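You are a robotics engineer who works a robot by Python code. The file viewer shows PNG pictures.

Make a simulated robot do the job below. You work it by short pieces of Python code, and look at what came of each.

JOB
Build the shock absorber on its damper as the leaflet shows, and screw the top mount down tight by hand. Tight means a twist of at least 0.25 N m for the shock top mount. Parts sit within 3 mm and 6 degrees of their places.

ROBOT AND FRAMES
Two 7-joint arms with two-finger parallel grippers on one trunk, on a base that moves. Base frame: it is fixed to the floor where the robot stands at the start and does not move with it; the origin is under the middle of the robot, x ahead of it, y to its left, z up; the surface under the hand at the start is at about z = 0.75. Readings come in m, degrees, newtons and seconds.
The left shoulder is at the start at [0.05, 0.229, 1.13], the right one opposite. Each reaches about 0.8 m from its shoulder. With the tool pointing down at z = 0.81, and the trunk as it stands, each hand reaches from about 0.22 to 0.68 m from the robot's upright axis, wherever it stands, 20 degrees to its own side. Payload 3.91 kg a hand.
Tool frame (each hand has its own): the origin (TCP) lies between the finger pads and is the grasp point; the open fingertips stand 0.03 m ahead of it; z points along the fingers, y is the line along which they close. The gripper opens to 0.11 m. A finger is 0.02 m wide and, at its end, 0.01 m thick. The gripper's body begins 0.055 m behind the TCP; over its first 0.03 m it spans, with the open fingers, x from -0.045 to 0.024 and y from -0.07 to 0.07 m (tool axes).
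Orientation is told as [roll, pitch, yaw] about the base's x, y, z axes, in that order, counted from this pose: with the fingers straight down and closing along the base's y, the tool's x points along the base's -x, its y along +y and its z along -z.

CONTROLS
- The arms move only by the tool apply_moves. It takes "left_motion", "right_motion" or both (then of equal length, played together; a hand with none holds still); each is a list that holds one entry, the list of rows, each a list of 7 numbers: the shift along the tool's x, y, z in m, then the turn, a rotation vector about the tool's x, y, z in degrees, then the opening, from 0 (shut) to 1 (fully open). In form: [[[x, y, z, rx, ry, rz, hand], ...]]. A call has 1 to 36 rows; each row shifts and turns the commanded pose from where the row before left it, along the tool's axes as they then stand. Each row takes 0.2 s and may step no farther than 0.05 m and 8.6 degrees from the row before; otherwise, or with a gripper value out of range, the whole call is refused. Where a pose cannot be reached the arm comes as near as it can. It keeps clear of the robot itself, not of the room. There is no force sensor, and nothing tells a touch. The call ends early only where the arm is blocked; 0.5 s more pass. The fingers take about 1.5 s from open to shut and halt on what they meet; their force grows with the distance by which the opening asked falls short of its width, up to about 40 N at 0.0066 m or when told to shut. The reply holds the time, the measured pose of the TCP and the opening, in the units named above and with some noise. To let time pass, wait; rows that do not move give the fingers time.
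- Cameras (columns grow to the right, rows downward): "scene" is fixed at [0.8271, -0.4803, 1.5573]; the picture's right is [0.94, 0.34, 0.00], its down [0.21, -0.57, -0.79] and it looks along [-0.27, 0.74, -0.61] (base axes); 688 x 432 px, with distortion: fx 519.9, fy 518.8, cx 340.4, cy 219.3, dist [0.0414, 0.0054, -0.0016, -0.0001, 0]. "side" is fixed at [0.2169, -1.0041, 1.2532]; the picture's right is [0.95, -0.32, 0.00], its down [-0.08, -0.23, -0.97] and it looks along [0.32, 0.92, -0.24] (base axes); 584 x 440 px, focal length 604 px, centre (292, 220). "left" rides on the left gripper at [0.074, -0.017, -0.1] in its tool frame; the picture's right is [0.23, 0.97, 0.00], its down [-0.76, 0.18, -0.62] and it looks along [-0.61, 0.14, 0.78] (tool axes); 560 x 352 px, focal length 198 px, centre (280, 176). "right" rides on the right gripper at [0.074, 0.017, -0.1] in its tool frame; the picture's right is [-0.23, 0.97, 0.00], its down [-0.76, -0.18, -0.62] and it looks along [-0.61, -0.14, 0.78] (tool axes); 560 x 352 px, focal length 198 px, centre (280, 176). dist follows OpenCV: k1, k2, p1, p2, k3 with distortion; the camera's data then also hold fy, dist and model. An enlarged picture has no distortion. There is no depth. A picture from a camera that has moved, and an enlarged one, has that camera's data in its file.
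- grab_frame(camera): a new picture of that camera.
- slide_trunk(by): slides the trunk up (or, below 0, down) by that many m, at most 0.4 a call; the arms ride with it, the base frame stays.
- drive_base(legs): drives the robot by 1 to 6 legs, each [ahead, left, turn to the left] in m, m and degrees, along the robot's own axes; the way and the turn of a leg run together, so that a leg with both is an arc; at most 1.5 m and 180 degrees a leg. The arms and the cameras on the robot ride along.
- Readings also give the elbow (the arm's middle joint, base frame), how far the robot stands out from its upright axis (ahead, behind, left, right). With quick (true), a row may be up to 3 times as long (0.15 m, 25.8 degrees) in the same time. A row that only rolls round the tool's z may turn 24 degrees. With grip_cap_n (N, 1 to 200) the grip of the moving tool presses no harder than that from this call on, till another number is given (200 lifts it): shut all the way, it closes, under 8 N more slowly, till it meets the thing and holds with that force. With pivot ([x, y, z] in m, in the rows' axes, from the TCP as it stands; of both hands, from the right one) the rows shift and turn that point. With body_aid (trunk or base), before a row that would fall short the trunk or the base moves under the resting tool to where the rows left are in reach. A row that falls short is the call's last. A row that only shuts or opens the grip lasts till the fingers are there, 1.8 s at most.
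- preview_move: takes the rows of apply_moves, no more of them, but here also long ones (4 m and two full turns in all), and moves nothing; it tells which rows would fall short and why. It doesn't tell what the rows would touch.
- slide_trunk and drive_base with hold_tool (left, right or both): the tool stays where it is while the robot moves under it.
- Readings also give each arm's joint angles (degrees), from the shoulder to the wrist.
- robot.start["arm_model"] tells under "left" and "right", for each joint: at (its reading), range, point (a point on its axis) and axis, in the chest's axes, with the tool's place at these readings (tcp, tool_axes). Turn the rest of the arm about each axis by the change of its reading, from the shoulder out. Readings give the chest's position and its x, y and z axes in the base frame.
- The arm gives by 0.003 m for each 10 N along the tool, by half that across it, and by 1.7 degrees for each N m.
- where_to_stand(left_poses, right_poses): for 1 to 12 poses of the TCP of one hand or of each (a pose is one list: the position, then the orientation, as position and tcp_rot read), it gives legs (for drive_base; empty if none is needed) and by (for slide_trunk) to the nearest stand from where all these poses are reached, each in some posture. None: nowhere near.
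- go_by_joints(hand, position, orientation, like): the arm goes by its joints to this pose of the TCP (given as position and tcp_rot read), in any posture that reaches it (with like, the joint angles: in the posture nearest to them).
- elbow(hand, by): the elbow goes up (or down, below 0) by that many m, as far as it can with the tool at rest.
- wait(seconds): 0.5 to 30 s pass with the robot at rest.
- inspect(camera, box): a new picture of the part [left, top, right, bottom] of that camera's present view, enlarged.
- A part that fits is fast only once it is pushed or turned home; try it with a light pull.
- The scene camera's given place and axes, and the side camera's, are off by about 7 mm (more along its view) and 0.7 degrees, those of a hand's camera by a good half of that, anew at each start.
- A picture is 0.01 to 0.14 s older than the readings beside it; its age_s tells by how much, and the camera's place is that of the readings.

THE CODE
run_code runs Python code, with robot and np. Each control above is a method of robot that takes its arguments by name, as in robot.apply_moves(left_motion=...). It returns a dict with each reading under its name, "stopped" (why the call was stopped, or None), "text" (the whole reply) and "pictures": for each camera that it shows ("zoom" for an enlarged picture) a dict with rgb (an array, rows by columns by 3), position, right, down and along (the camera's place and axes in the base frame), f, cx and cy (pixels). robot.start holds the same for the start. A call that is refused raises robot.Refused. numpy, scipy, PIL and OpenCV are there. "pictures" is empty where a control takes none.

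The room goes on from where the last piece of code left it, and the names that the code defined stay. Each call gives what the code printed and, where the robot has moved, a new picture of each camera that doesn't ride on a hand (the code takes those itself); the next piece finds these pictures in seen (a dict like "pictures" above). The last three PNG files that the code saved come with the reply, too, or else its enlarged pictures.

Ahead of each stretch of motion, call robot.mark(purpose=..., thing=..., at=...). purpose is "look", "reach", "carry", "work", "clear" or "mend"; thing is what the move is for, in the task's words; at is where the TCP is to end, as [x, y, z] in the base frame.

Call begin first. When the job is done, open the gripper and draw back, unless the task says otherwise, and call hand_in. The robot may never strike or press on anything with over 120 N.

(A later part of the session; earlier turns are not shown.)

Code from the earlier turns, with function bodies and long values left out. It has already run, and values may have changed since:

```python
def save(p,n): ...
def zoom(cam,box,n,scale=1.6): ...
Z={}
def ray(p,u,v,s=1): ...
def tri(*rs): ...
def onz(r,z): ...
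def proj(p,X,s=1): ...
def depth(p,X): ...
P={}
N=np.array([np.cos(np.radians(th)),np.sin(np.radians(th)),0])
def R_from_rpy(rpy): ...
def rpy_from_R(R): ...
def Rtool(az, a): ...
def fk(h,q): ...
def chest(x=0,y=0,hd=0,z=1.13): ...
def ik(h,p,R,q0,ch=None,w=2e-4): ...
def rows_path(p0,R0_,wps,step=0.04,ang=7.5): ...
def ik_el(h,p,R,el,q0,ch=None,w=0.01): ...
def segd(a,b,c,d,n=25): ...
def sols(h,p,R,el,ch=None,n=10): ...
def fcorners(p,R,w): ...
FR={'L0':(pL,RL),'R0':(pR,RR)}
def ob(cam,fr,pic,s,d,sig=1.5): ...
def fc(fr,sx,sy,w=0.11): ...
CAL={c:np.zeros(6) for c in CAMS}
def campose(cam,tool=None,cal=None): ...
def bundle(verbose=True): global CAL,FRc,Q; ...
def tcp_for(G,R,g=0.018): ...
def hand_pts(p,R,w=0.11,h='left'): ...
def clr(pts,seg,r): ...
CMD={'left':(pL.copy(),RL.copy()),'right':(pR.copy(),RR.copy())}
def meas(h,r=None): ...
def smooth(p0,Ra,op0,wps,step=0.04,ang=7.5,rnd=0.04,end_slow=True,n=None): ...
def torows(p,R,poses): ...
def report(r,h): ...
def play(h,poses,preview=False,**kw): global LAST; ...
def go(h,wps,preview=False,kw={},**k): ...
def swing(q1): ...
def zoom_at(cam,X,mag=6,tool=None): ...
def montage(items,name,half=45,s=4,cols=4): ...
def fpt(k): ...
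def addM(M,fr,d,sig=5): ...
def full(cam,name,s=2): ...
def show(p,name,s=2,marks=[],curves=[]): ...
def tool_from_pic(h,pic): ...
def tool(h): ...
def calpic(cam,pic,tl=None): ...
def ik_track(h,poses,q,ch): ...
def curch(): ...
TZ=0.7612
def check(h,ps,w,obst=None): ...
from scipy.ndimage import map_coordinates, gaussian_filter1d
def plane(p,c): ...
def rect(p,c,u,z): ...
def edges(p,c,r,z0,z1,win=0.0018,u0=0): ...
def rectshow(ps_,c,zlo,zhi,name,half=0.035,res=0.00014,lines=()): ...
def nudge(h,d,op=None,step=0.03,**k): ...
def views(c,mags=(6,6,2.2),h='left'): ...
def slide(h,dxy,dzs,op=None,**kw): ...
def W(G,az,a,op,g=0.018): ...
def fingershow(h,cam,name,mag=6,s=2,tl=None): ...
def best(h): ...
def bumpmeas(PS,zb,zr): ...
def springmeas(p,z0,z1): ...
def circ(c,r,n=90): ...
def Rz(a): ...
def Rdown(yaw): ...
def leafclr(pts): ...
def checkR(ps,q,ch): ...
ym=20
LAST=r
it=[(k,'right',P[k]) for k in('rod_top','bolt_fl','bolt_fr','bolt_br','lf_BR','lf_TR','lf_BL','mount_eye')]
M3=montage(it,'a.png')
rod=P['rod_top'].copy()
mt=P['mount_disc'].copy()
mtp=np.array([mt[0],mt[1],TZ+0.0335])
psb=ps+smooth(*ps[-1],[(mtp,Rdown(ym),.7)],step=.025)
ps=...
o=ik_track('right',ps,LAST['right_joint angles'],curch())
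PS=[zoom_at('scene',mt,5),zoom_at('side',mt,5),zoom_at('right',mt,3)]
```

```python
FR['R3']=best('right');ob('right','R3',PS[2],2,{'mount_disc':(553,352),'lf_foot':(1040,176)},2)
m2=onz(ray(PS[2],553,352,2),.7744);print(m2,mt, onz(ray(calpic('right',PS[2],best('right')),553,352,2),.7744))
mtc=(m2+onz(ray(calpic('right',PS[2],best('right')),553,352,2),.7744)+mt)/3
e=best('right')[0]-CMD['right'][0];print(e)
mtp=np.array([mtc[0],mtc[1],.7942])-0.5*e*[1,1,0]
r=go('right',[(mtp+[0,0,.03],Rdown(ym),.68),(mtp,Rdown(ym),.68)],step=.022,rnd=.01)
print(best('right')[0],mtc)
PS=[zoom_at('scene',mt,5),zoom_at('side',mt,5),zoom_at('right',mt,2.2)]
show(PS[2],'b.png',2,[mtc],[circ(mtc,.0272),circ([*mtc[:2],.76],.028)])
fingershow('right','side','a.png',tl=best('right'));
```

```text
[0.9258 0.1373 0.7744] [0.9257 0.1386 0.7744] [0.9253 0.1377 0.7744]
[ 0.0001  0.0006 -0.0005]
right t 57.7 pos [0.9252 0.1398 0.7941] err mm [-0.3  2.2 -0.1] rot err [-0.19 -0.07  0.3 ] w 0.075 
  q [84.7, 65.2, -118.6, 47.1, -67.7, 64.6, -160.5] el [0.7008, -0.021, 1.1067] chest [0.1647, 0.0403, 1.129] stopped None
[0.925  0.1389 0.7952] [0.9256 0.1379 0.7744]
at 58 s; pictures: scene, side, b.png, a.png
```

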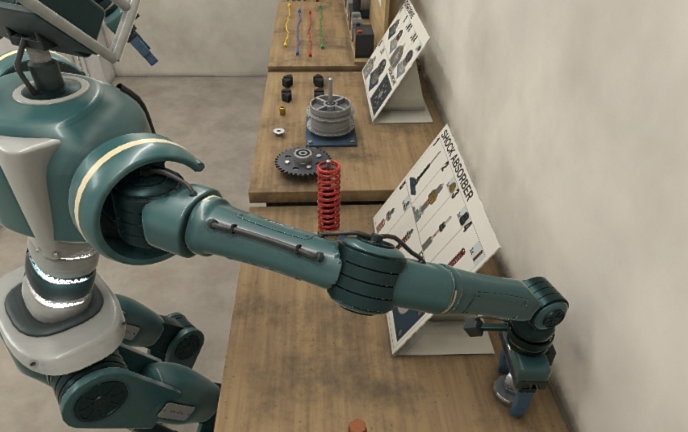

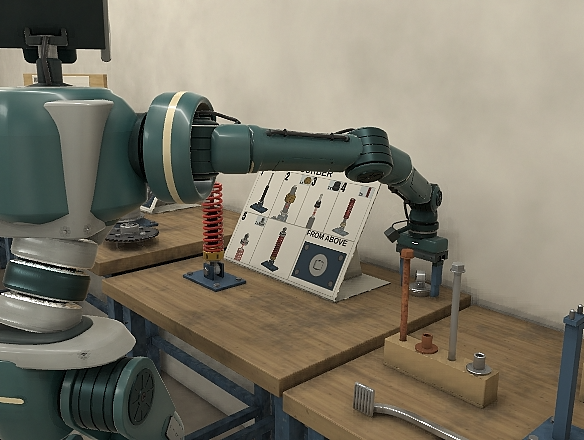

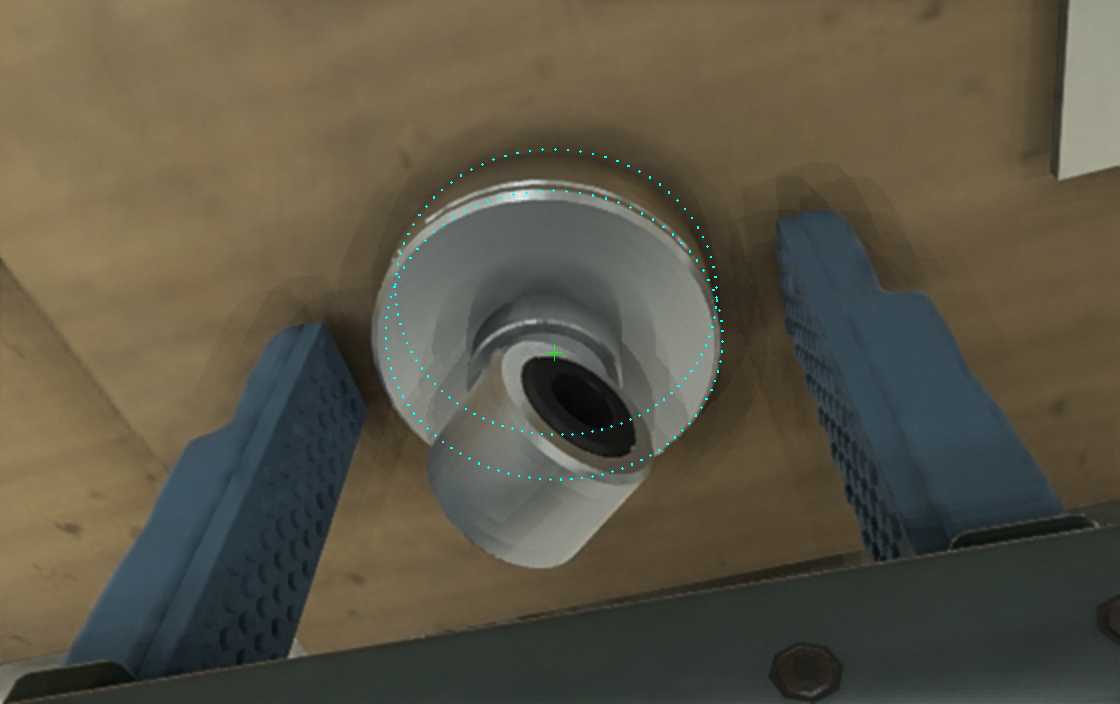

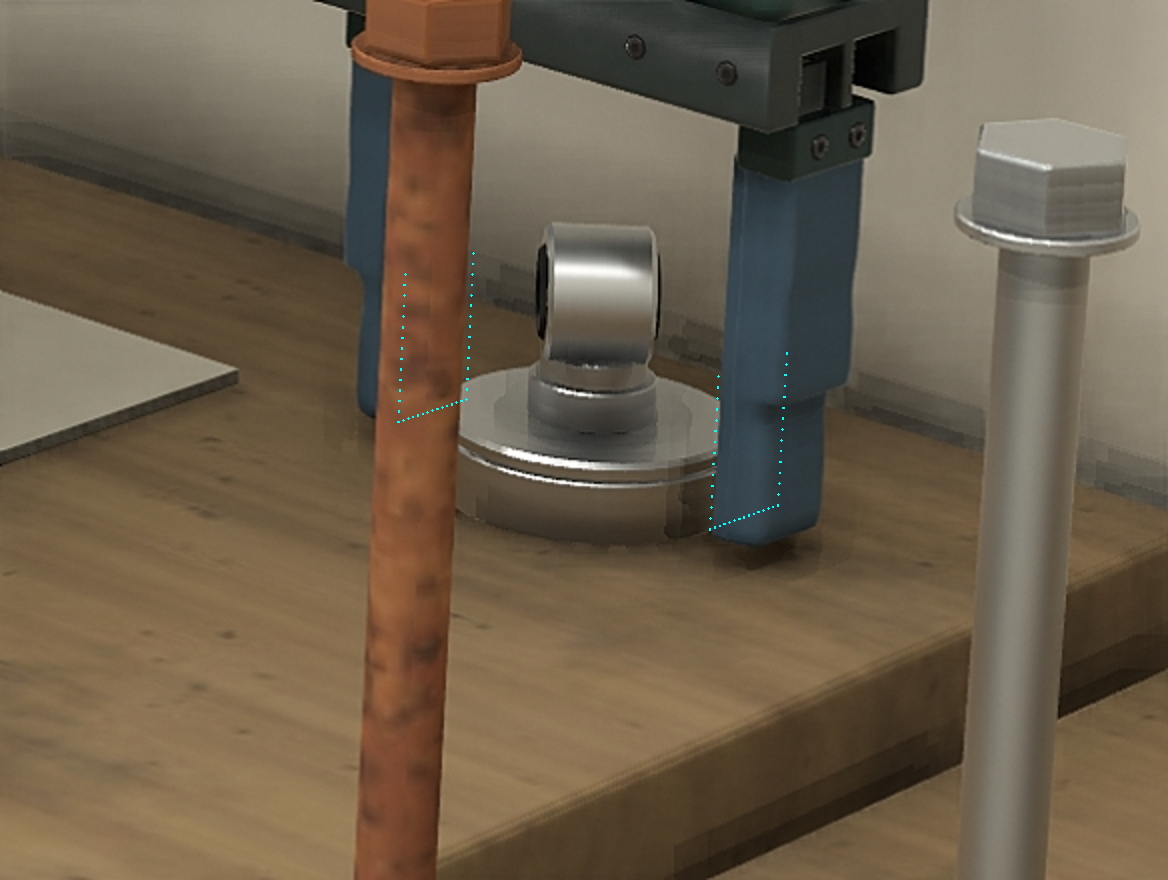

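```python
r=play('right',[(*CMD['right'],0)],grip_cap_n=30)
Z['mg']=zoom_at('right',mt,3.5);tg=best('right')
show(Z['mg'],'a.png',2)
if 0.052<r['right_width']<0.058:
    robot.mark(purpose='carry',thing='shock top mount',at=[rod[0],rod[1],1.035])
    z0=r['chest position'][2]
    r=robot.slide_trunk(by=0.14);LAST=r;print(r['text'])
    CMD['right']=(CMD['right'][0]+[0,0,.14],CMD['right'][1]);print(best('right')[0]-CMD['right'][0])
    tl=best('right');Z['mg2']=zoom_at('right',tl[0]+[0,0,-.02],3.5);show(Z['mg2'],'b.png',2)
    show(zoom_at('side',tl[0]+[0,0,-.02]),'c.png',2)
```

```text
right t 58.7 pos [0.9254 0.1393 0.7944] err mm [-0.1  1.7  0.2] rot err [-0.19 -0.07  0.3 ] w 0.0556 
  q [84.8, 65.3, -118.7, 47.2, -67.7, 64.6, -160.5] el [0.7008, -0.021, 1.1067] chest [0.1646, 0.0402, 1.129] stopped None
time_s: 60.1
left_position: [-0.0495, 0.5374, 1.1196]
left_tcp_rot: [0.2, -29.9, 47.1]
left_width: 0.0821
left_joint angles: [84.4, 104.5, -54.8, 123.0, 104.4, -84.2, 7.2]
left_elbow: [-0.3103, 0.2791, 1.158]
right_position: [0.9251, 0.1386, 0.805]
right_tcp_rot: [-0.3, 0.0, 20.3]
right_width: 0.0554
right_joint angles: [84.4, 65.3, -118.2, 47.1, -68.0, 64.6, -160.4]
right_elbow: [0.7007, -0.0218, 1.1154]
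trunk travel left (down, up): [-0.359, 0.144]
robot x, y, heading: [0.1643, 0.0433, 62.2]
stands out: [0.495, 0.295, 0.596, 0.684]
chest position: [0.1657, 0.0416, 1.1405]
chest axes: [[0.4655, 0.885, -0.0001], [-0.885, 0.4655, 0.0002], [0.0002, 0.0, 1.0]]
stopped: the arm was blocked (the scanner: something stands in the trunk's way); the commanded pose is now the measured one
[-0.0002  0.0009 -0.1293]
at 60 s; pictures: scene, side, a.png, b.png, c.png
```

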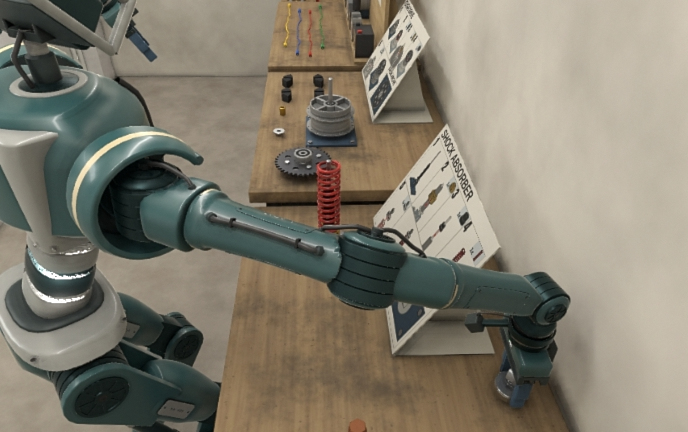

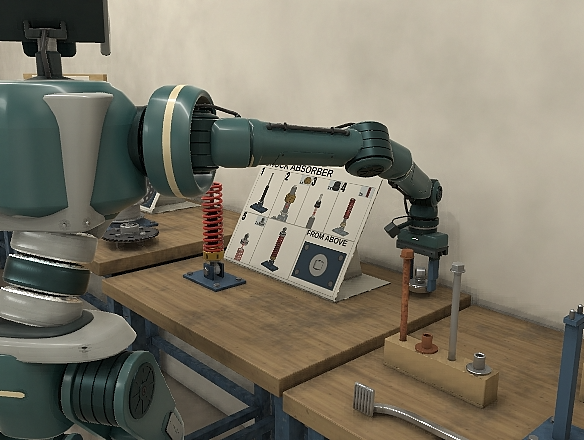

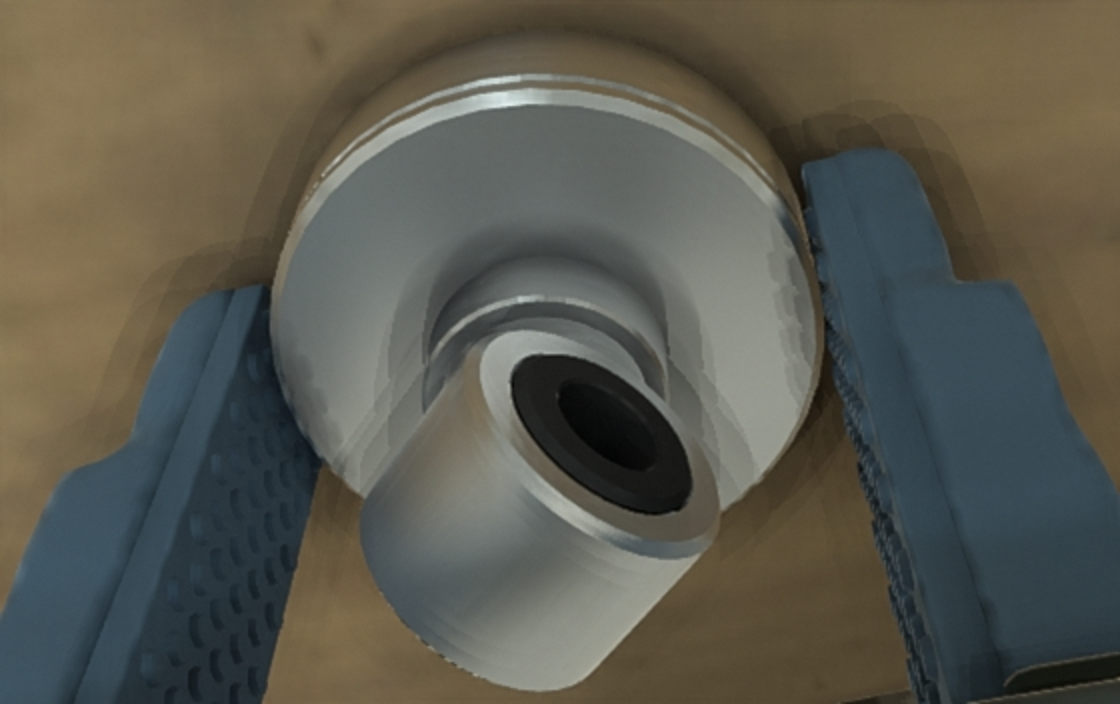

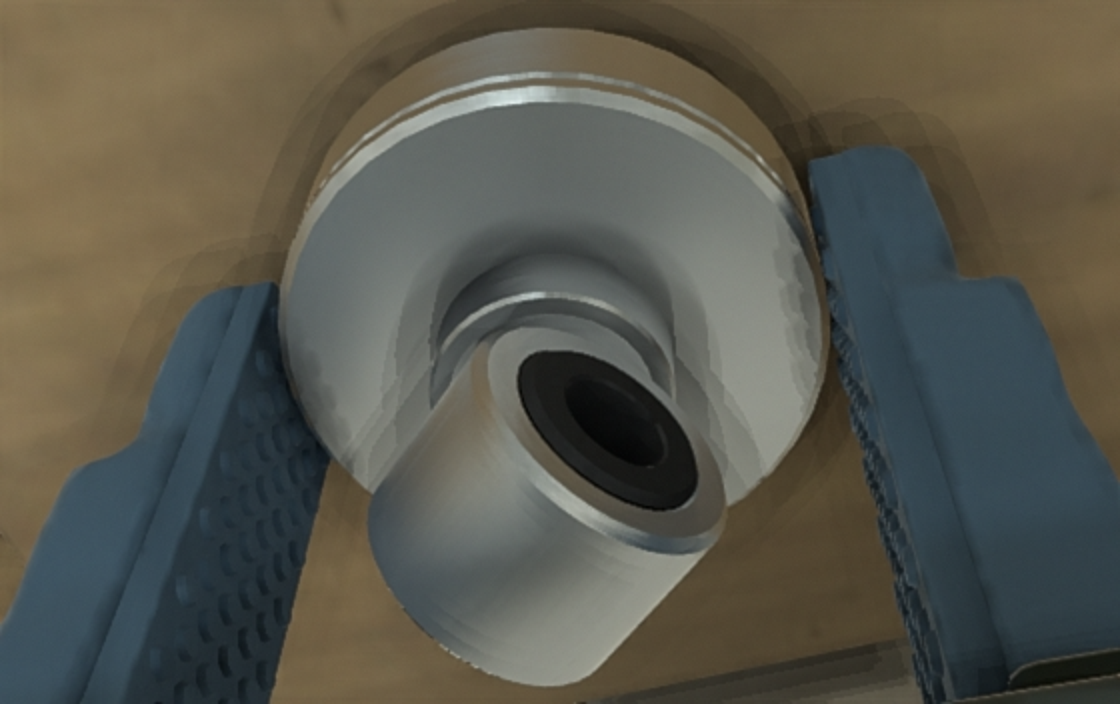

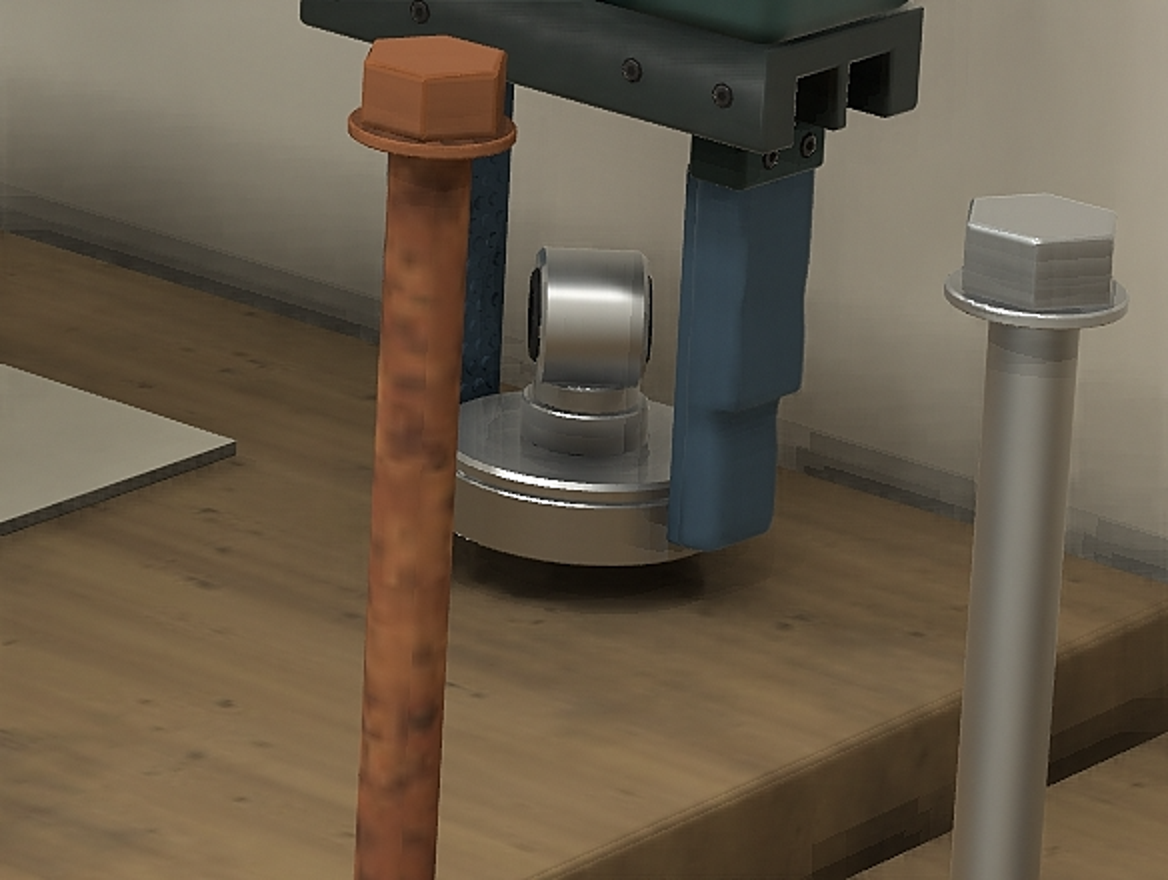

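```python
CMD['right']=best('right');CMD['left']=best('left');print(CMD['right'][0],rpy_from_R(CMD['right'][1]))
p=CMD['right'][0]
ps=smooth(*CMD['right'],0,[(p+[-.012,-.016,.06],Rdown(21),0),([.83,.075,.93],Rdown(28),0),([.72,.075,.965],Rdown(45),0)],step=.035)
o=checkR([(a,b,.52) for a,b,_ in ps],LAST['right_joint angles'],curch());play('right',ps,preview=True);
```

```text
[0.9253 0.1385 0.8049] [-0.2766  0.0641 20.2077]
[0.922 0.134 0.823] [  88.   68. -119.   52.  -71.   67. -159.] e0.0000 el [ 0.7  -0.04  1.13] hand leaf 0.046 wall 0.027 arm leaf 0.093 bolt 0.190
[0.912 0.124 0.852] [  95.   73. -119.   60.  -76.   70. -156.] e0.0000 el [ 0.7  -0.06  1.14] hand leaf 0.047 wall 0.039 arm leaf 0.097 bolt 0.189
[0.897 0.113 0.875] [ 101.   79. -119.   68.  -81.   74. -153.] e0.0000 el [ 0.69 -0.09  1.15] hand leaf 0.036 wall 0.058 arm leaf 0.104 bolt 0.185
[0.875 0.101 0.895] [ 105.   85. -117.   77.  -86.   79. -151.] e0.0000 el [ 0.68 -0.12  1.14] hand leaf 0.040 wall 0.082 arm leaf 0.117 bolt 0.178
[0.851 0.088 0.913] [ 109.   91. -115.   86.  -90.   84. -149.] e0.0000 el [ 0.67 -0.15  1.14] hand leaf 0.041 wall 0.108 arm leaf 0.135 bolt 0.172
[0.826 0.079 0.928] [ 111.   96. -113.   94.  -92.   88. -148.] e0.0000 el [ 0.66 -0.17  1.13] hand leaf 0.046 wall 0.135 arm leaf 0.154 bolt 0.170
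[0.797 0.075 0.94 ] [ 112.   99. -110.  102.  -93.   92. -148.] e0.0000 el [ 0.65 -0.19  1.12] hand leaf 0.057 wall 0.162 arm leaf 0.172 bolt 0.169
[0.766 0.075 0.95 ] [ 112.  102. -109.  109.  -93.   95. -148.] e0.0000 el [ 0.64 -0.2   1.12] hand leaf 0.071 wall 0.189 arm leaf 0.190 bolt 0.172
[0.735 0.075 0.96 ] [ 113.  104. -107.  116.  -93.   97. -148.] e0.0000 el [ 0.64 -0.21  1.11] hand leaf 0.095 wall 0.217 arm leaf 0.211 bolt 0.176
[0.72  0.075 0.965] [ 113.  105. -106.  119.  -92.   99. -148.] e0.0000 el [ 0.64 -0.21  1.11] hand leaf 0.109 wall 0.231 arm leaf 0.223 bolt 0.179
10 every row is in reach
at 60 s; pictures: scene, side
```

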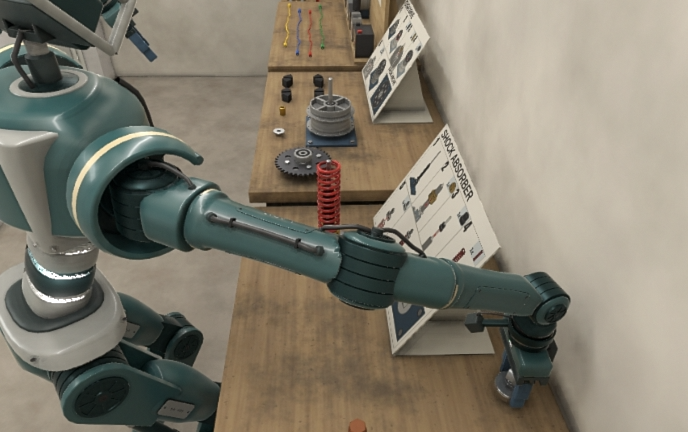

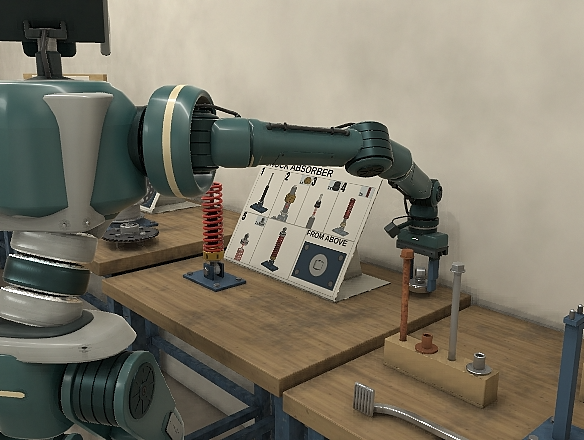

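```python
r=play('right',ps)
if not r['stopped']:
    z0=r['chest position'][2];b0=best('right')[0]
    r=robot.slide_trunk(by=0.125);LAST=r;print(r['text'])
    dz=r['chest position'][2]-z0
    if r['stopped']: CMD['right']=best('right')
    else: CMD['right']=(CMD['right'][0]+[0,0,.125],CMD['right'][1])
    print(dz,best('right')[0]-CMD['right'][0])
```

```text
right t 62.7 pos [0.7192 0.0751 0.9642] err mm [-0.8  0.1 -0.8] rot err [ 0.   0.  -0.5] w 0.0554 
  q [115.3, 104.9, -107.6, 119.4, -92.1, 99.2, -146.9] el [0.6371, -0.2113, 1.108] chest [0.166, 0.0412, 1.1401] stopped None
time_s: 63.1
left_position: [-0.0494, 0.5375, 1.1198]
left_tcp_rot: [0.2, -29.9, 47.3]
left_width: 0.0821
left_joint angles: [82.7, 104.7, -53.3, 122.9, 104.8, -83.7, 7.1]
left_elbow: [-0.3115, 0.2791, 1.1595]
right_position: [0.7189, 0.0754, 0.9644]
right_tcp_rot: [0.0, 0.1, 44.5]
right_width: 0.0554
right_joint angles: [115.2, 104.8, -107.6, 119.4, -92.1, 99.1, -146.8]
right_elbow: [0.6348, -0.2089, 1.1074]
trunk travel left (down, up): [-0.359, 0.144]
robot x, y, heading: [0.1643, 0.0433, 62.2]
stands out: [0.375, 0.295, 0.596, 0.591]
chest position: [0.1659, 0.0412, 1.1403]
chest axes: [[0.4655, 0.885, -0.0001], [-0.885, 0.4655, 0.0001], [0.0002, 0.0, 1.0]]
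stopped: the arm was blocked (the scanner: something stands in the trunk's way); the commanded pose is now the measured one
0.00020000000000020002 [0. 0. 0.]
at 63 s; pictures: scene, side
```

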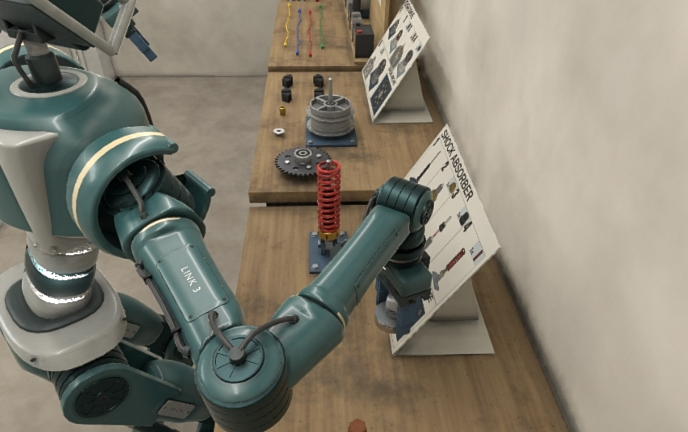

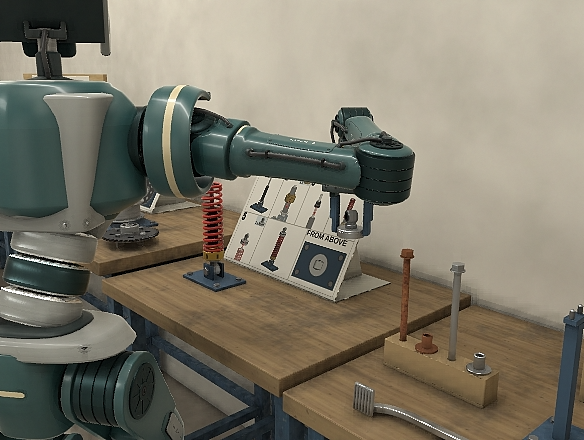

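```python
hdn=np.radians(62.2);d=Rz(-62.2)@(-0.08*N);print(d)
r=robot.drive_base(legs=[[float(d[0]),float(d[1]),0.0]]);LAST=r;print(r['stopped'],r['robot x, y, heading'],r['right_position'])
if not r['stopped']:
    r=robot.slide_trunk(by=0.125);LAST=r;print(r['text'])
CMD['right']=best('right');CMD['left']=best('left');print(CMD['right'][0],rpy_from_R(CMD['right'][1]),meas('right')[0],tool('right')[0])
```

```text
[-0.0616  0.0511  0.    ]
None [0.0907, 0.0121, 62.6] [0.6456, 0.0453, 0.9653]
time_s: 66.6
left_position: [-0.1246, 0.5058, 1.2449]
left_tcp_rot: [0.2, -29.9, 47.4]
left_width: 0.0821
left_joint angles: [82.6, 104.5, -52.9, 122.8, 104.9, -84.1, 7.2]
left_elbow: [-0.3857, 0.2458, 1.2793]
right_position: [0.6449, 0.045, 1.0892]
right_tcp_rot: [-0.1, -0.1, 45.1]
right_width: 0.0554
right_joint angles: [115.5, 105.0, -107.4, 119.7, -92.1, 99.4, -147.2]
right_elbow: [0.5656, -0.2423, 1.2303]
trunk travel left (down, up): [-0.485, 0.018]
robot x, y, heading: [0.0903, 0.0119, 62.6]
stands out: [0.375, 0.295, 0.596, 0.591]
chest position: [0.0911, 0.0097, 1.2626]
chest axes: [[0.4639, 0.8859, -0.0002], [-0.8859, 0.4639, 0.0001], [0.0002, 0.0002, 1.0]]
[0.6456 0.0444 1.0896] [-0.1103 -0.0895 45.0117] [0.6449 0.045  1.0892] [0.6463 0.0438 1.0899]
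at 67 s; pictures: scene, side
```

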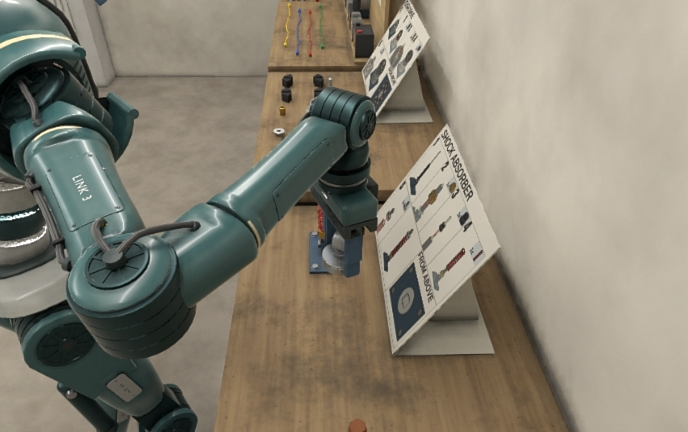

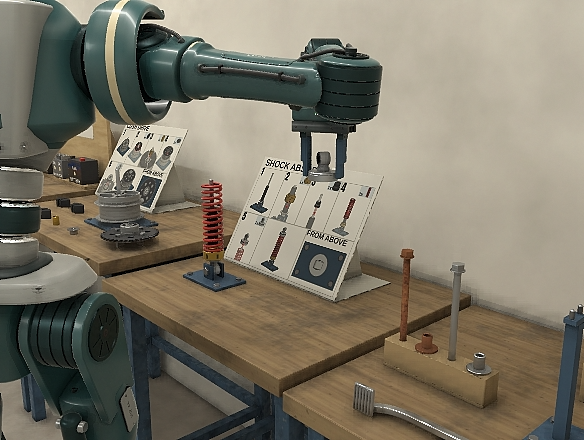

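```python
for yw in (100,105,110):
    ps=smooth(*CMD['right'],0,[([rod[0]+.012,rod[1]-.03,1.085],Rdown(yw-4),0),([rod[0],rod[1],1.075],Rdown(yw),0),([rod[0],rod[1],1.055],Rdown(yw),0)],step=.035,rnd=.02)
    o=ik_track('right',ps,LAST['right_joint angles'],curch());q,e,pts=o[-1]
    los=[segd(pts[a],pts[b],np.array([*rod[:2],1.01]),np.array(campose(c)[0]),60) for c in('scene','side') for a,b in((1,3),(3,5))]
    print(yw,q.round(0),pts[3],np.round(los,3),min(x[0][6] for x in o))
```

```text
100 [ 101.   38. -109.   90.  -81.   78. -168.] [0.5893 0.0913 1.3054] [0.105 0.105 0.192 0.232] -167.83433654545456
105 [ 101.   38. -108.   90.  -81.   78. -172.] [0.5897 0.091  1.3033] [0.103 0.103 0.192 0.232] -172.0
110 [  97.   39. -104.   90.  -84.   81. -172.] [0.5922 0.0895 1.2906] [0.091 0.091 0.19  0.232] -172.0
at 67 s; pictures: none, as the robot has not moved
```

```python
yw=97
ps=smooth(*CMD['right'],0,[([rod[0]+.012,rod[1]-.03,1.085],Rdown(yw-4),0),([rod[0],rod[1],1.075],Rdown(yw),0),([rod[0],rod[1],1.055],Rdown(yw),0)],step=.035,rnd=.02)
robot.mark(purpose='carry',thing='shock top mount',at=[rod[0],rod[1],1.033])
r=play('right',ps);print(best('right')[0]-CMD['right'][0])
PS=[zoom_at('scene',[*rod[:2],1.02]),zoom_at('side',[*rod[:2],1.02]),zoom_at('right',[*rod[:2],1.0],2.2)]
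rectshow(PS,rod,.95,1.085,'a.png',lines=(.00485,.012,.028),half=.042,res=.00017)
show(PS[2],'b.png',2)
```

```text
right t 70.2 pos [0.4971 0.3721 1.0542] err mm [ 0.3  1.1 -0.8] rot err [-0.01  0.1   0.1 ] w 0.0554 
  q [100.6, 37.5, -108.7, 89.4, -81.3, 77.8, -165.1] el [0.5885, 0.0899, 1.3029] chest [0.0918, 0.009, 1.2628] stopped None
[ 0.0001  0.0012 -0.0007]
at 70 s; pictures: scene, side, a.png, b.png
```

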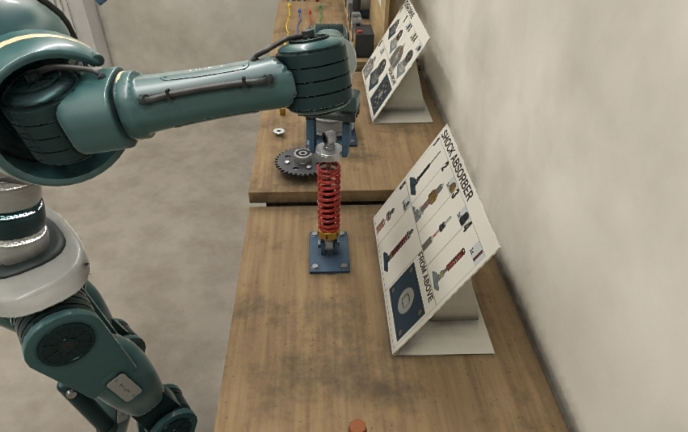

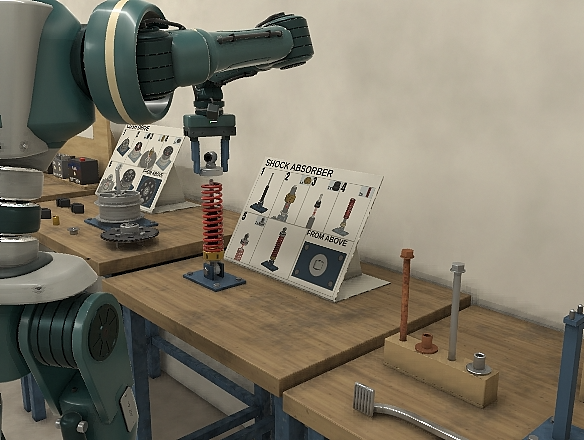

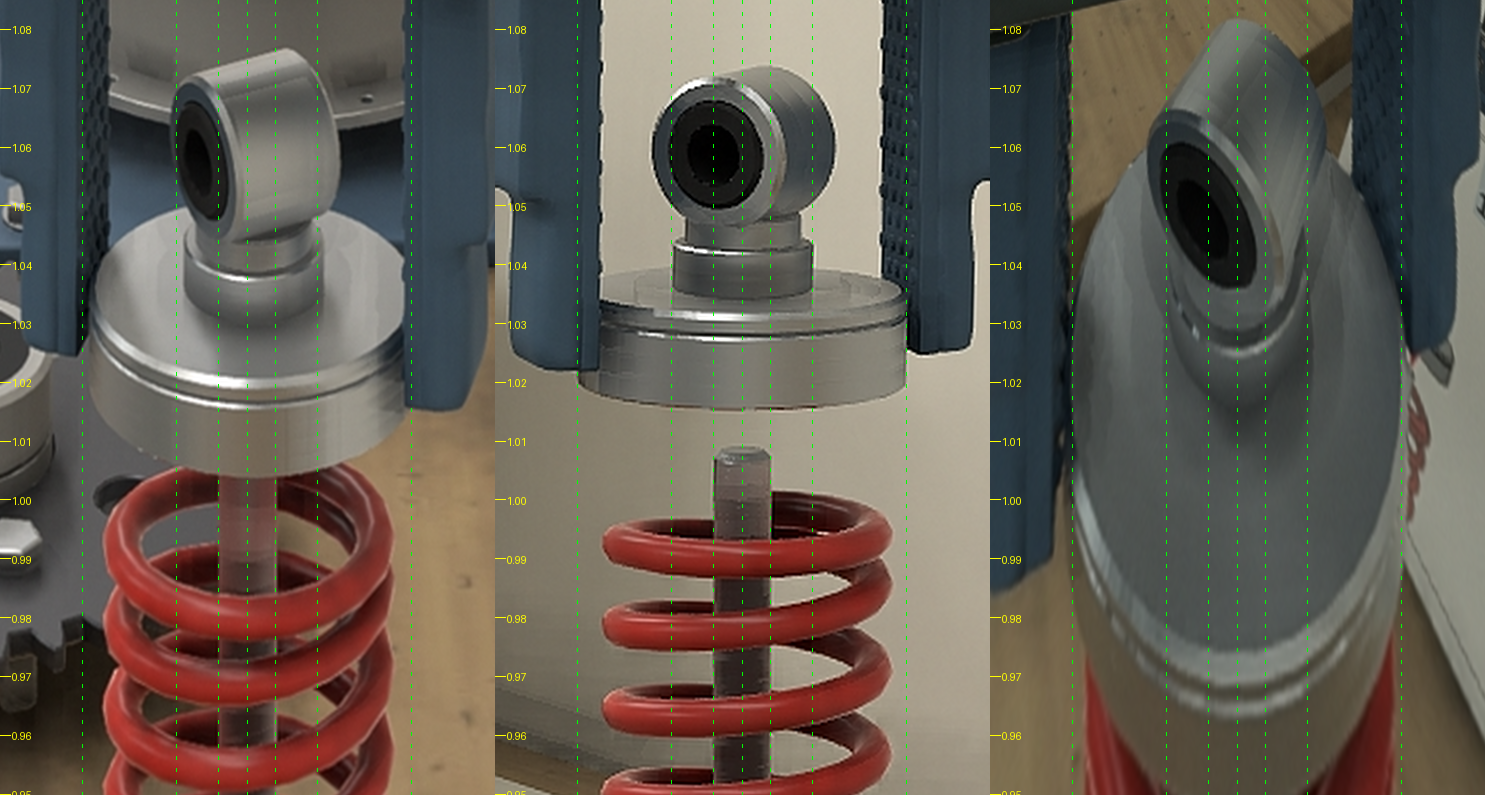

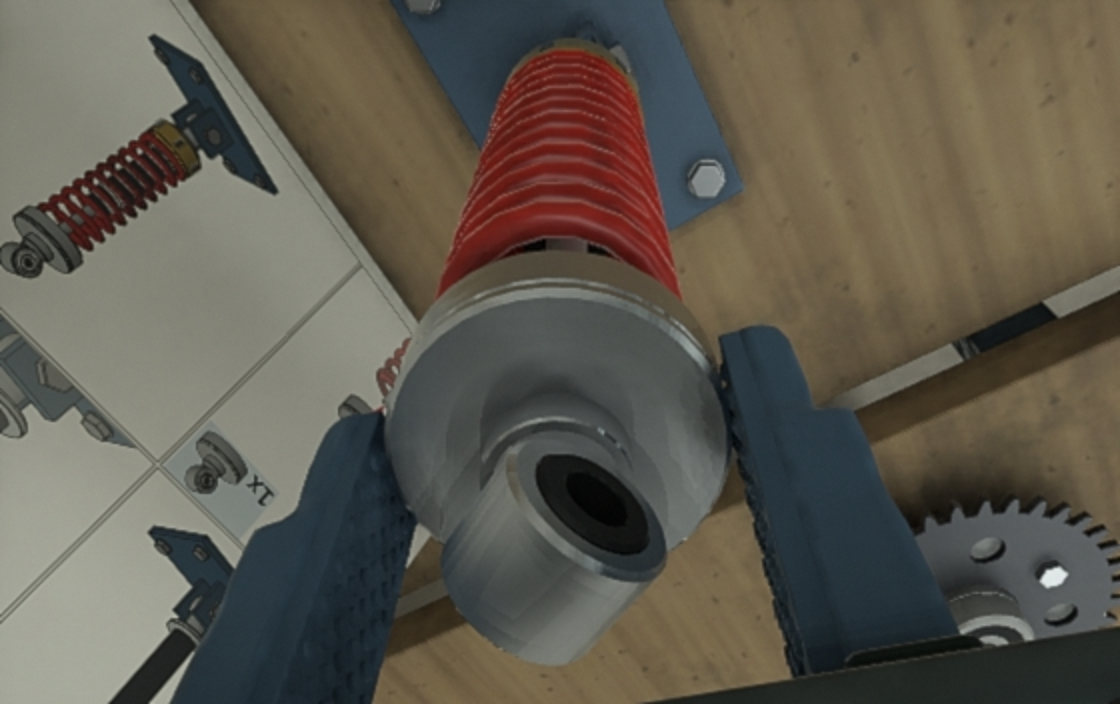

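```python
def mountmeas(zb,rodz=((.9925,.998),(1.001,1.005)),show_=None,PS=None):
    PS=PS or [zoom_at('scene',[*rod[:2],zb+.005]),zoom_at('side',[*rod[:2],zb+.005])]
    out=[];E=[]
    for p,rz in zip(PS,rodz):
        a=edges(p,rod,.012,zb+.0165,zb+.021,win=.0025);b=edges(p,rod,.028,zb+.001,zb+.003,win=.0025)
        c=edges(p,rod,.00485,*rz,win=.001) if rz else (np.nan,np.nan)
        print(plane(p,rod)[0][:2],'neck',np.array(a[:2])*1000,'rim',np.array(b[2])*1000,'rod',np.array(c[:2])*1000)
        out.append(a[0]);E.append(plane(p,rod)[0][:2])
    if show_: rectshow(PS,rod,zb-.035,zb+.06,show_,lines=(.00485,.012,.028),half=.042,res=.00011)
    return PS,np.array(out),np.array(E)
PS,o_,E=mountmeas(1.020,show_='a.png')
```

```text
[0.9299 0.3679] neck [ 1.0548 11.9539] rim [-26.06  26.79] rod [0.065  4.8349]
[ 0.9807 -0.1953] neck [ 0.05   11.9396] rim [-28.1   27.78] rod [-0.085  4.865]
at 70 s; pictures: a.png
```

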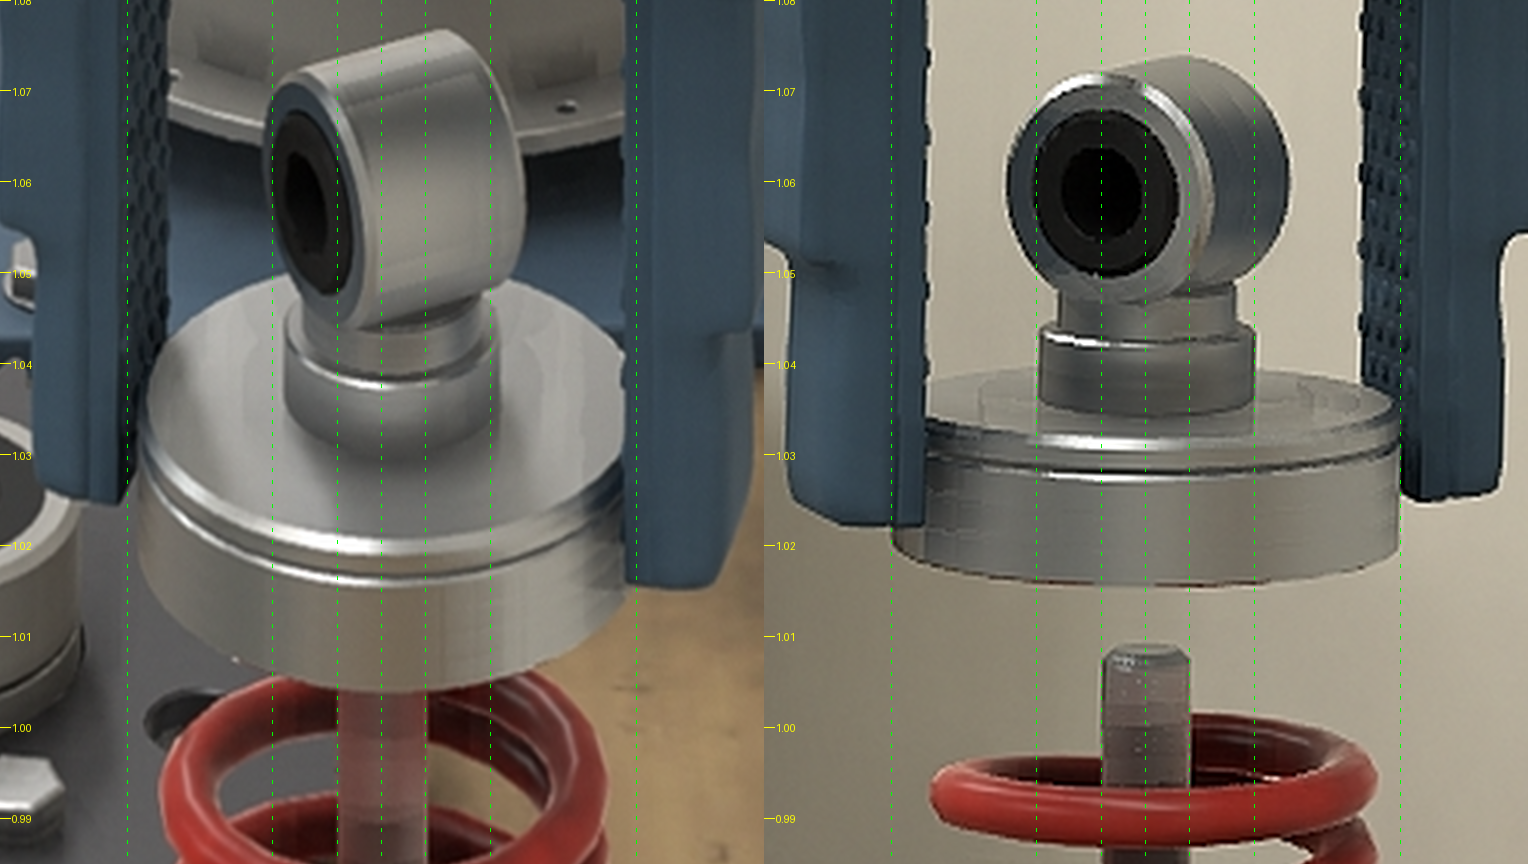

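```python
def zedge(p,z0,win=.003,u=(-.004,.004),c=None):
    z=np.arange(z0-win,z0+win,.00003);I=rect(p,rod if c is None else c,np.linspace(*u,25),z)
    g=np.median(np.linalg.norm(gaussian_filter1d(I,5,axis=0,order=1),axis=2),1);return z[np.argmax(g)]
print('eye top',zedge(PS[1],1.0735,u=(.002,.006)),'rim bottom',zedge(PS[1],1.0157))
r=slide('right',(-.0004,-.0015),[.004,.004,.002])
PS,o_,E=mountmeas(1.010,rodz=((.963,.967),(.985,.987)),show_='a.png')
print('eye top',zedge(PS[1],1.0635,u=(.002,.006)),'offset',np.linalg.solve(E,o_-[.00007,-.00009])*1000)
```

```text
eye top 1.0737999999999972 rim bottom 1.0154599999999978
right t 71.1 pos [0.4963 0.3696 1.0465] err mm [-0.1  0.1  1.5] rot err [-0.01  0.1   0.1 ] w 0.0554 
  q [99.8, 37.9, -109.1, 90.3, -82.1, 76.8, -164.5] el [0.5896, 0.0899, 1.3] chest [0.0918, 0.009, 1.2629] stopped None
[0.9299 0.3679] neck [-0.8948 11.954 ] rim [-29.09  25.98] rod [-0.175   4.7149]
[ 0.9807 -0.1953] neck [-0.34   11.9096] rim [-28.4  27.6] rod [-0.13  4.88]
eye top 1.0645799999999965 offset [-0.517 -1.316]
at 71 s; pictures: scene, side, a.png
```

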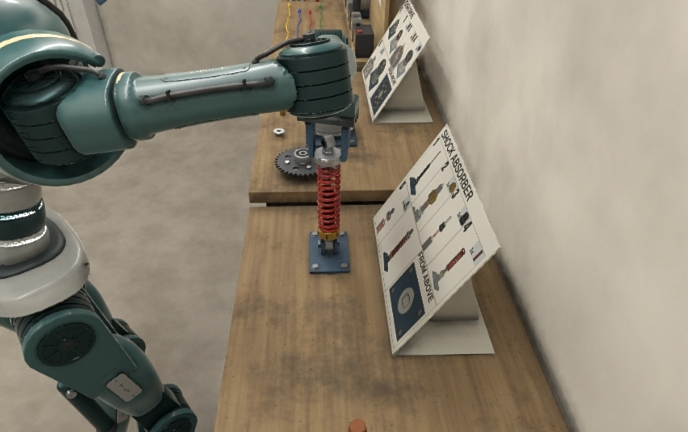

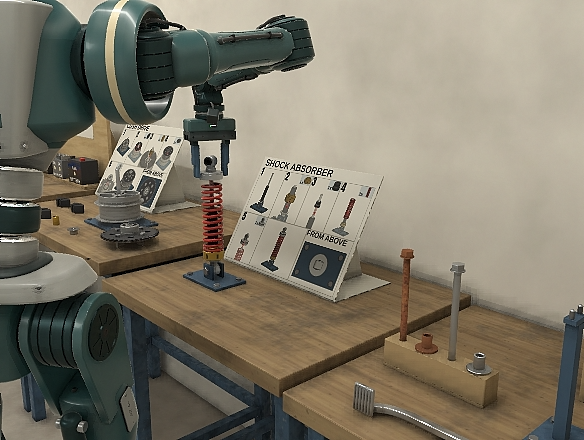

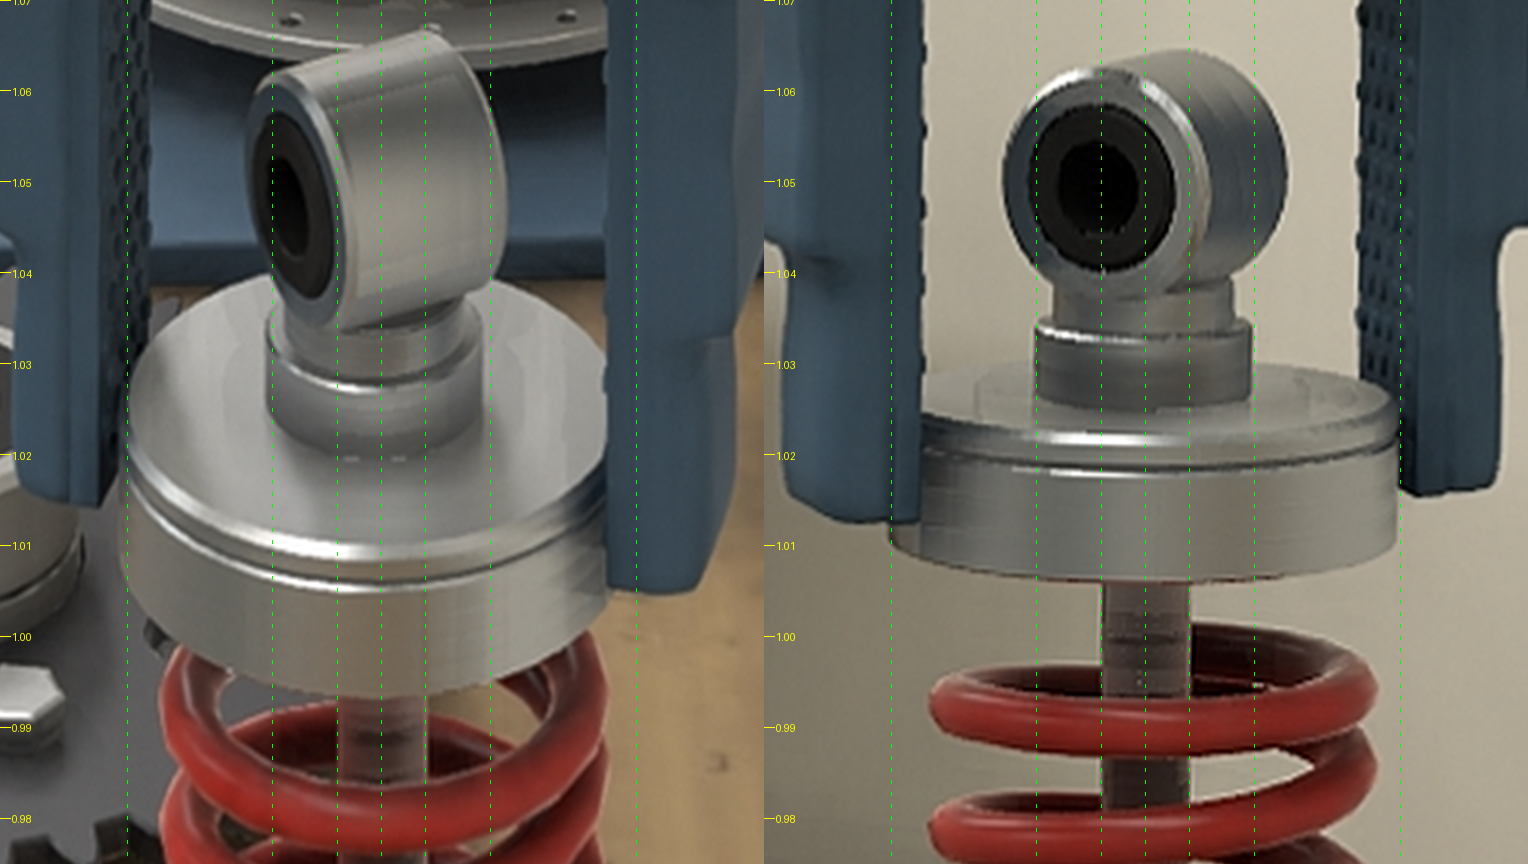

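```python
r=slide('right',(.0005,.0011),[.0025])
PS,o_,E=mountmeas(1.0085,rodz=((.963,.967),(.985,.987)))
print('eye top',zedge(PS[1],1.062,u=(.002,.006)),'offset',np.linalg.solve(E,o_-[.00005,-.0001])*1000)
```

```text
right t 71.7 pos [0.4979 0.3703 1.0439] err mm [ 1.  -0.3  1.4] rot err [-0.01  0.1   0.1 ] w 0.0554 
  q [99.5, 37.7, -109.1, 89.8, -82.2, 76.7, -164.7] el [0.5906, 0.0918, 1.298] chest [0.0919, 0.0091, 1.2628] stopped None
[0.9299 0.3679] neck [-0.01  11.969] rim [-27.02  25.77] rod [-0.01    4.5199]
[ 0.9807 -0.1953] neck [ 0.035  11.9246] rim [-28.04  27.96] rod [-0.115  4.895]
eye top 1.062689999999997 offset [ 0.07   -0.3399]
at 72 s; pictures: scene, side, 384_zoom.png, 385_zoom.png
```

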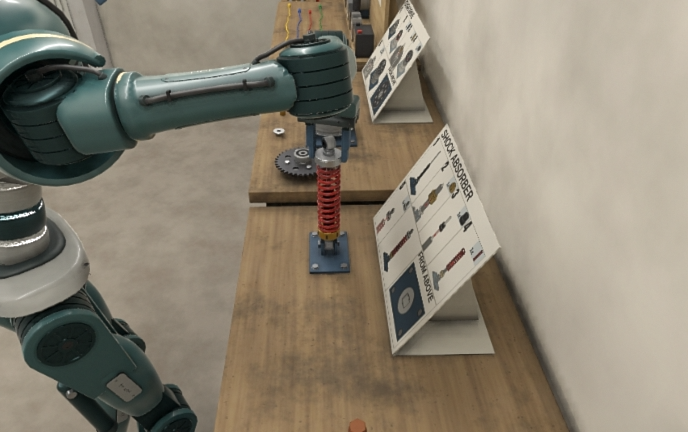

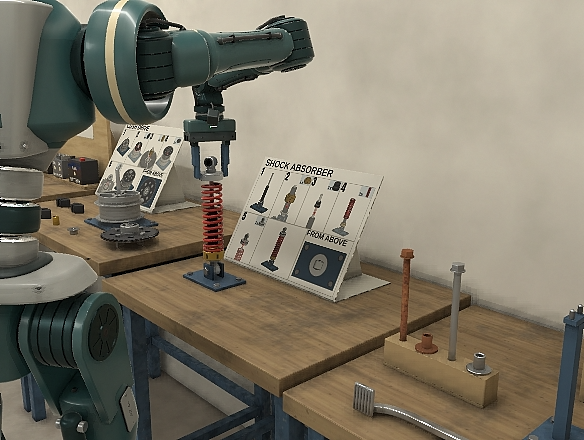

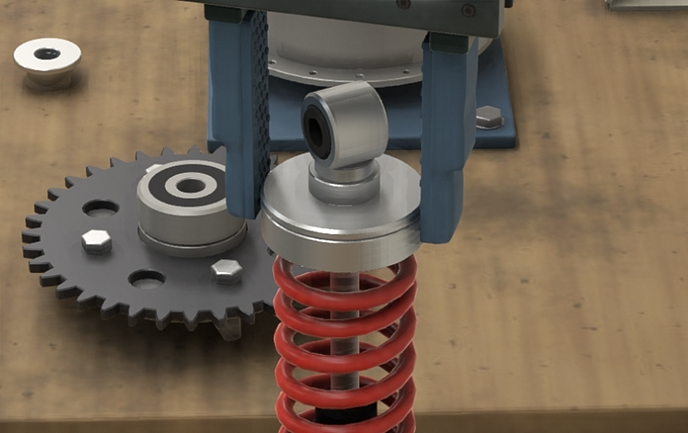

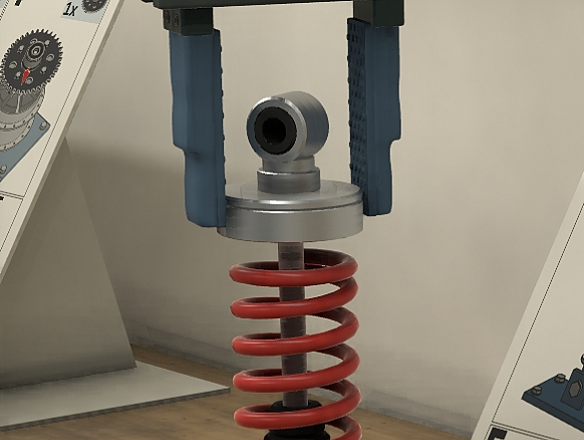

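```python
def grooveZ(zguess):
    """height of the mount's underside, from the rim's lower front edge in the side view"""
    p=zoom_at('side',[*rod[:2],zguess+.012]);return p
eye0=1.06269;c0=CMD['right'][0][2];ez=eye0
for i in range(5):
    r=slide('right',(0,0),[.0015,.0015])
    p=zoom_at('side',[*rod[:2],ez-.04]);ez=zedge(p,ez-.002,u=(.002,.006))
    deficit=(c0-CMD['right'][0][2])-(eye0-ez)
    print('  underside %.4f deficit mm %.2f'%(ez-.0534,deficit*1000))
    if deficit>.0012 or r['stopped']: break
zb=ez-.0534
PS,o_,E=mountmeas(zb,rodz=((.963,.967),(.985,.987)),show_='a.png');print(np.linalg.solve(E,o_-[.00005,-.0001])*1000)
```

```text
right t 72.5 pos [0.4965 0.3701 1.0393] err mm [-0.4 -0.5 -0.2] rot err [-0.01  0.1   0.1 ] w 0.0554 
  q [99.1, 37.7, -109.3, 89.9, -82.5, 76.3, -164.6] el [0.5892, 0.0948, 1.3] chest [0.0919, 0.0089, 1.2629] stopped None
  underside 1.0055 deficit mm -0.77
right t 73.2 pos [0.4957 0.3697 1.036 ] err mm [-1.2 -0.9 -0.5] rot err [-0.01  0.1   0.1 ] w 0.0554 
  q [98.8, 37.7, -109.3, 89.8, -82.7, 76.1, -164.7] el [0.5889, 0.0894, 1.2958] chest [0.0919, 0.009, 1.2628] stopped None
  underside 1.0028 deficit mm -0.46
right t 74.1 pos [0.4963 0.3703 1.0334] err mm [-0.6 -0.3 -0.1] rot err [-0.01  0.1   0.1 ] w 0.0554 
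  q [98.6, 37.7, -109.4, 89.8, -82.9, 75.8, -164.7] el [0.5909, 0.0915, 1.294] chest [0.0918, 0.009, 1.2628] stopped None
  underside 1.0006 deficit mm 0.30
right t 74.8 pos [0.4972 0.3697 1.0316] err mm [ 0.3 -0.9  1.1] rot err [-0.01  0.1   0.1 ] w 0.0554 
  q [98.2, 37.6, -109.5, 89.7, -83.1, 75.5, -164.6] el [0.5913, 0.0954, 1.2922] chest [0.0919, 0.0091, 1.2629] stopped None
  underside 0.9974 deficit mm 0.16
right t 75.5 pos [0.4973 0.371  1.0282] err mm [0.4 0.4 0.7] rot err [-0.01  0.1   0.1 ] w 0.0553 
  q [98.0, 37.5, -109.6, 89.6, -83.3, 75.3, -164.5] el [0.5885, 0.0949, 1.292] chest [0.092, 0.0092, 1.2628] stopped None
  underside 0.9946 deficit mm 0.32
[0.9299 0.3679] neck [-0.16  11.999] rim [-28.4   25.74] rod [0.05   4.4599]
[ 0.9807 -0.1953] neck [ 0.05   11.9696] rim [-27.17  27.96] rod [-0.025  4.775]
[ 0.0261 -0.6368]
at 75 s; pictures: scene, side, a.png
```

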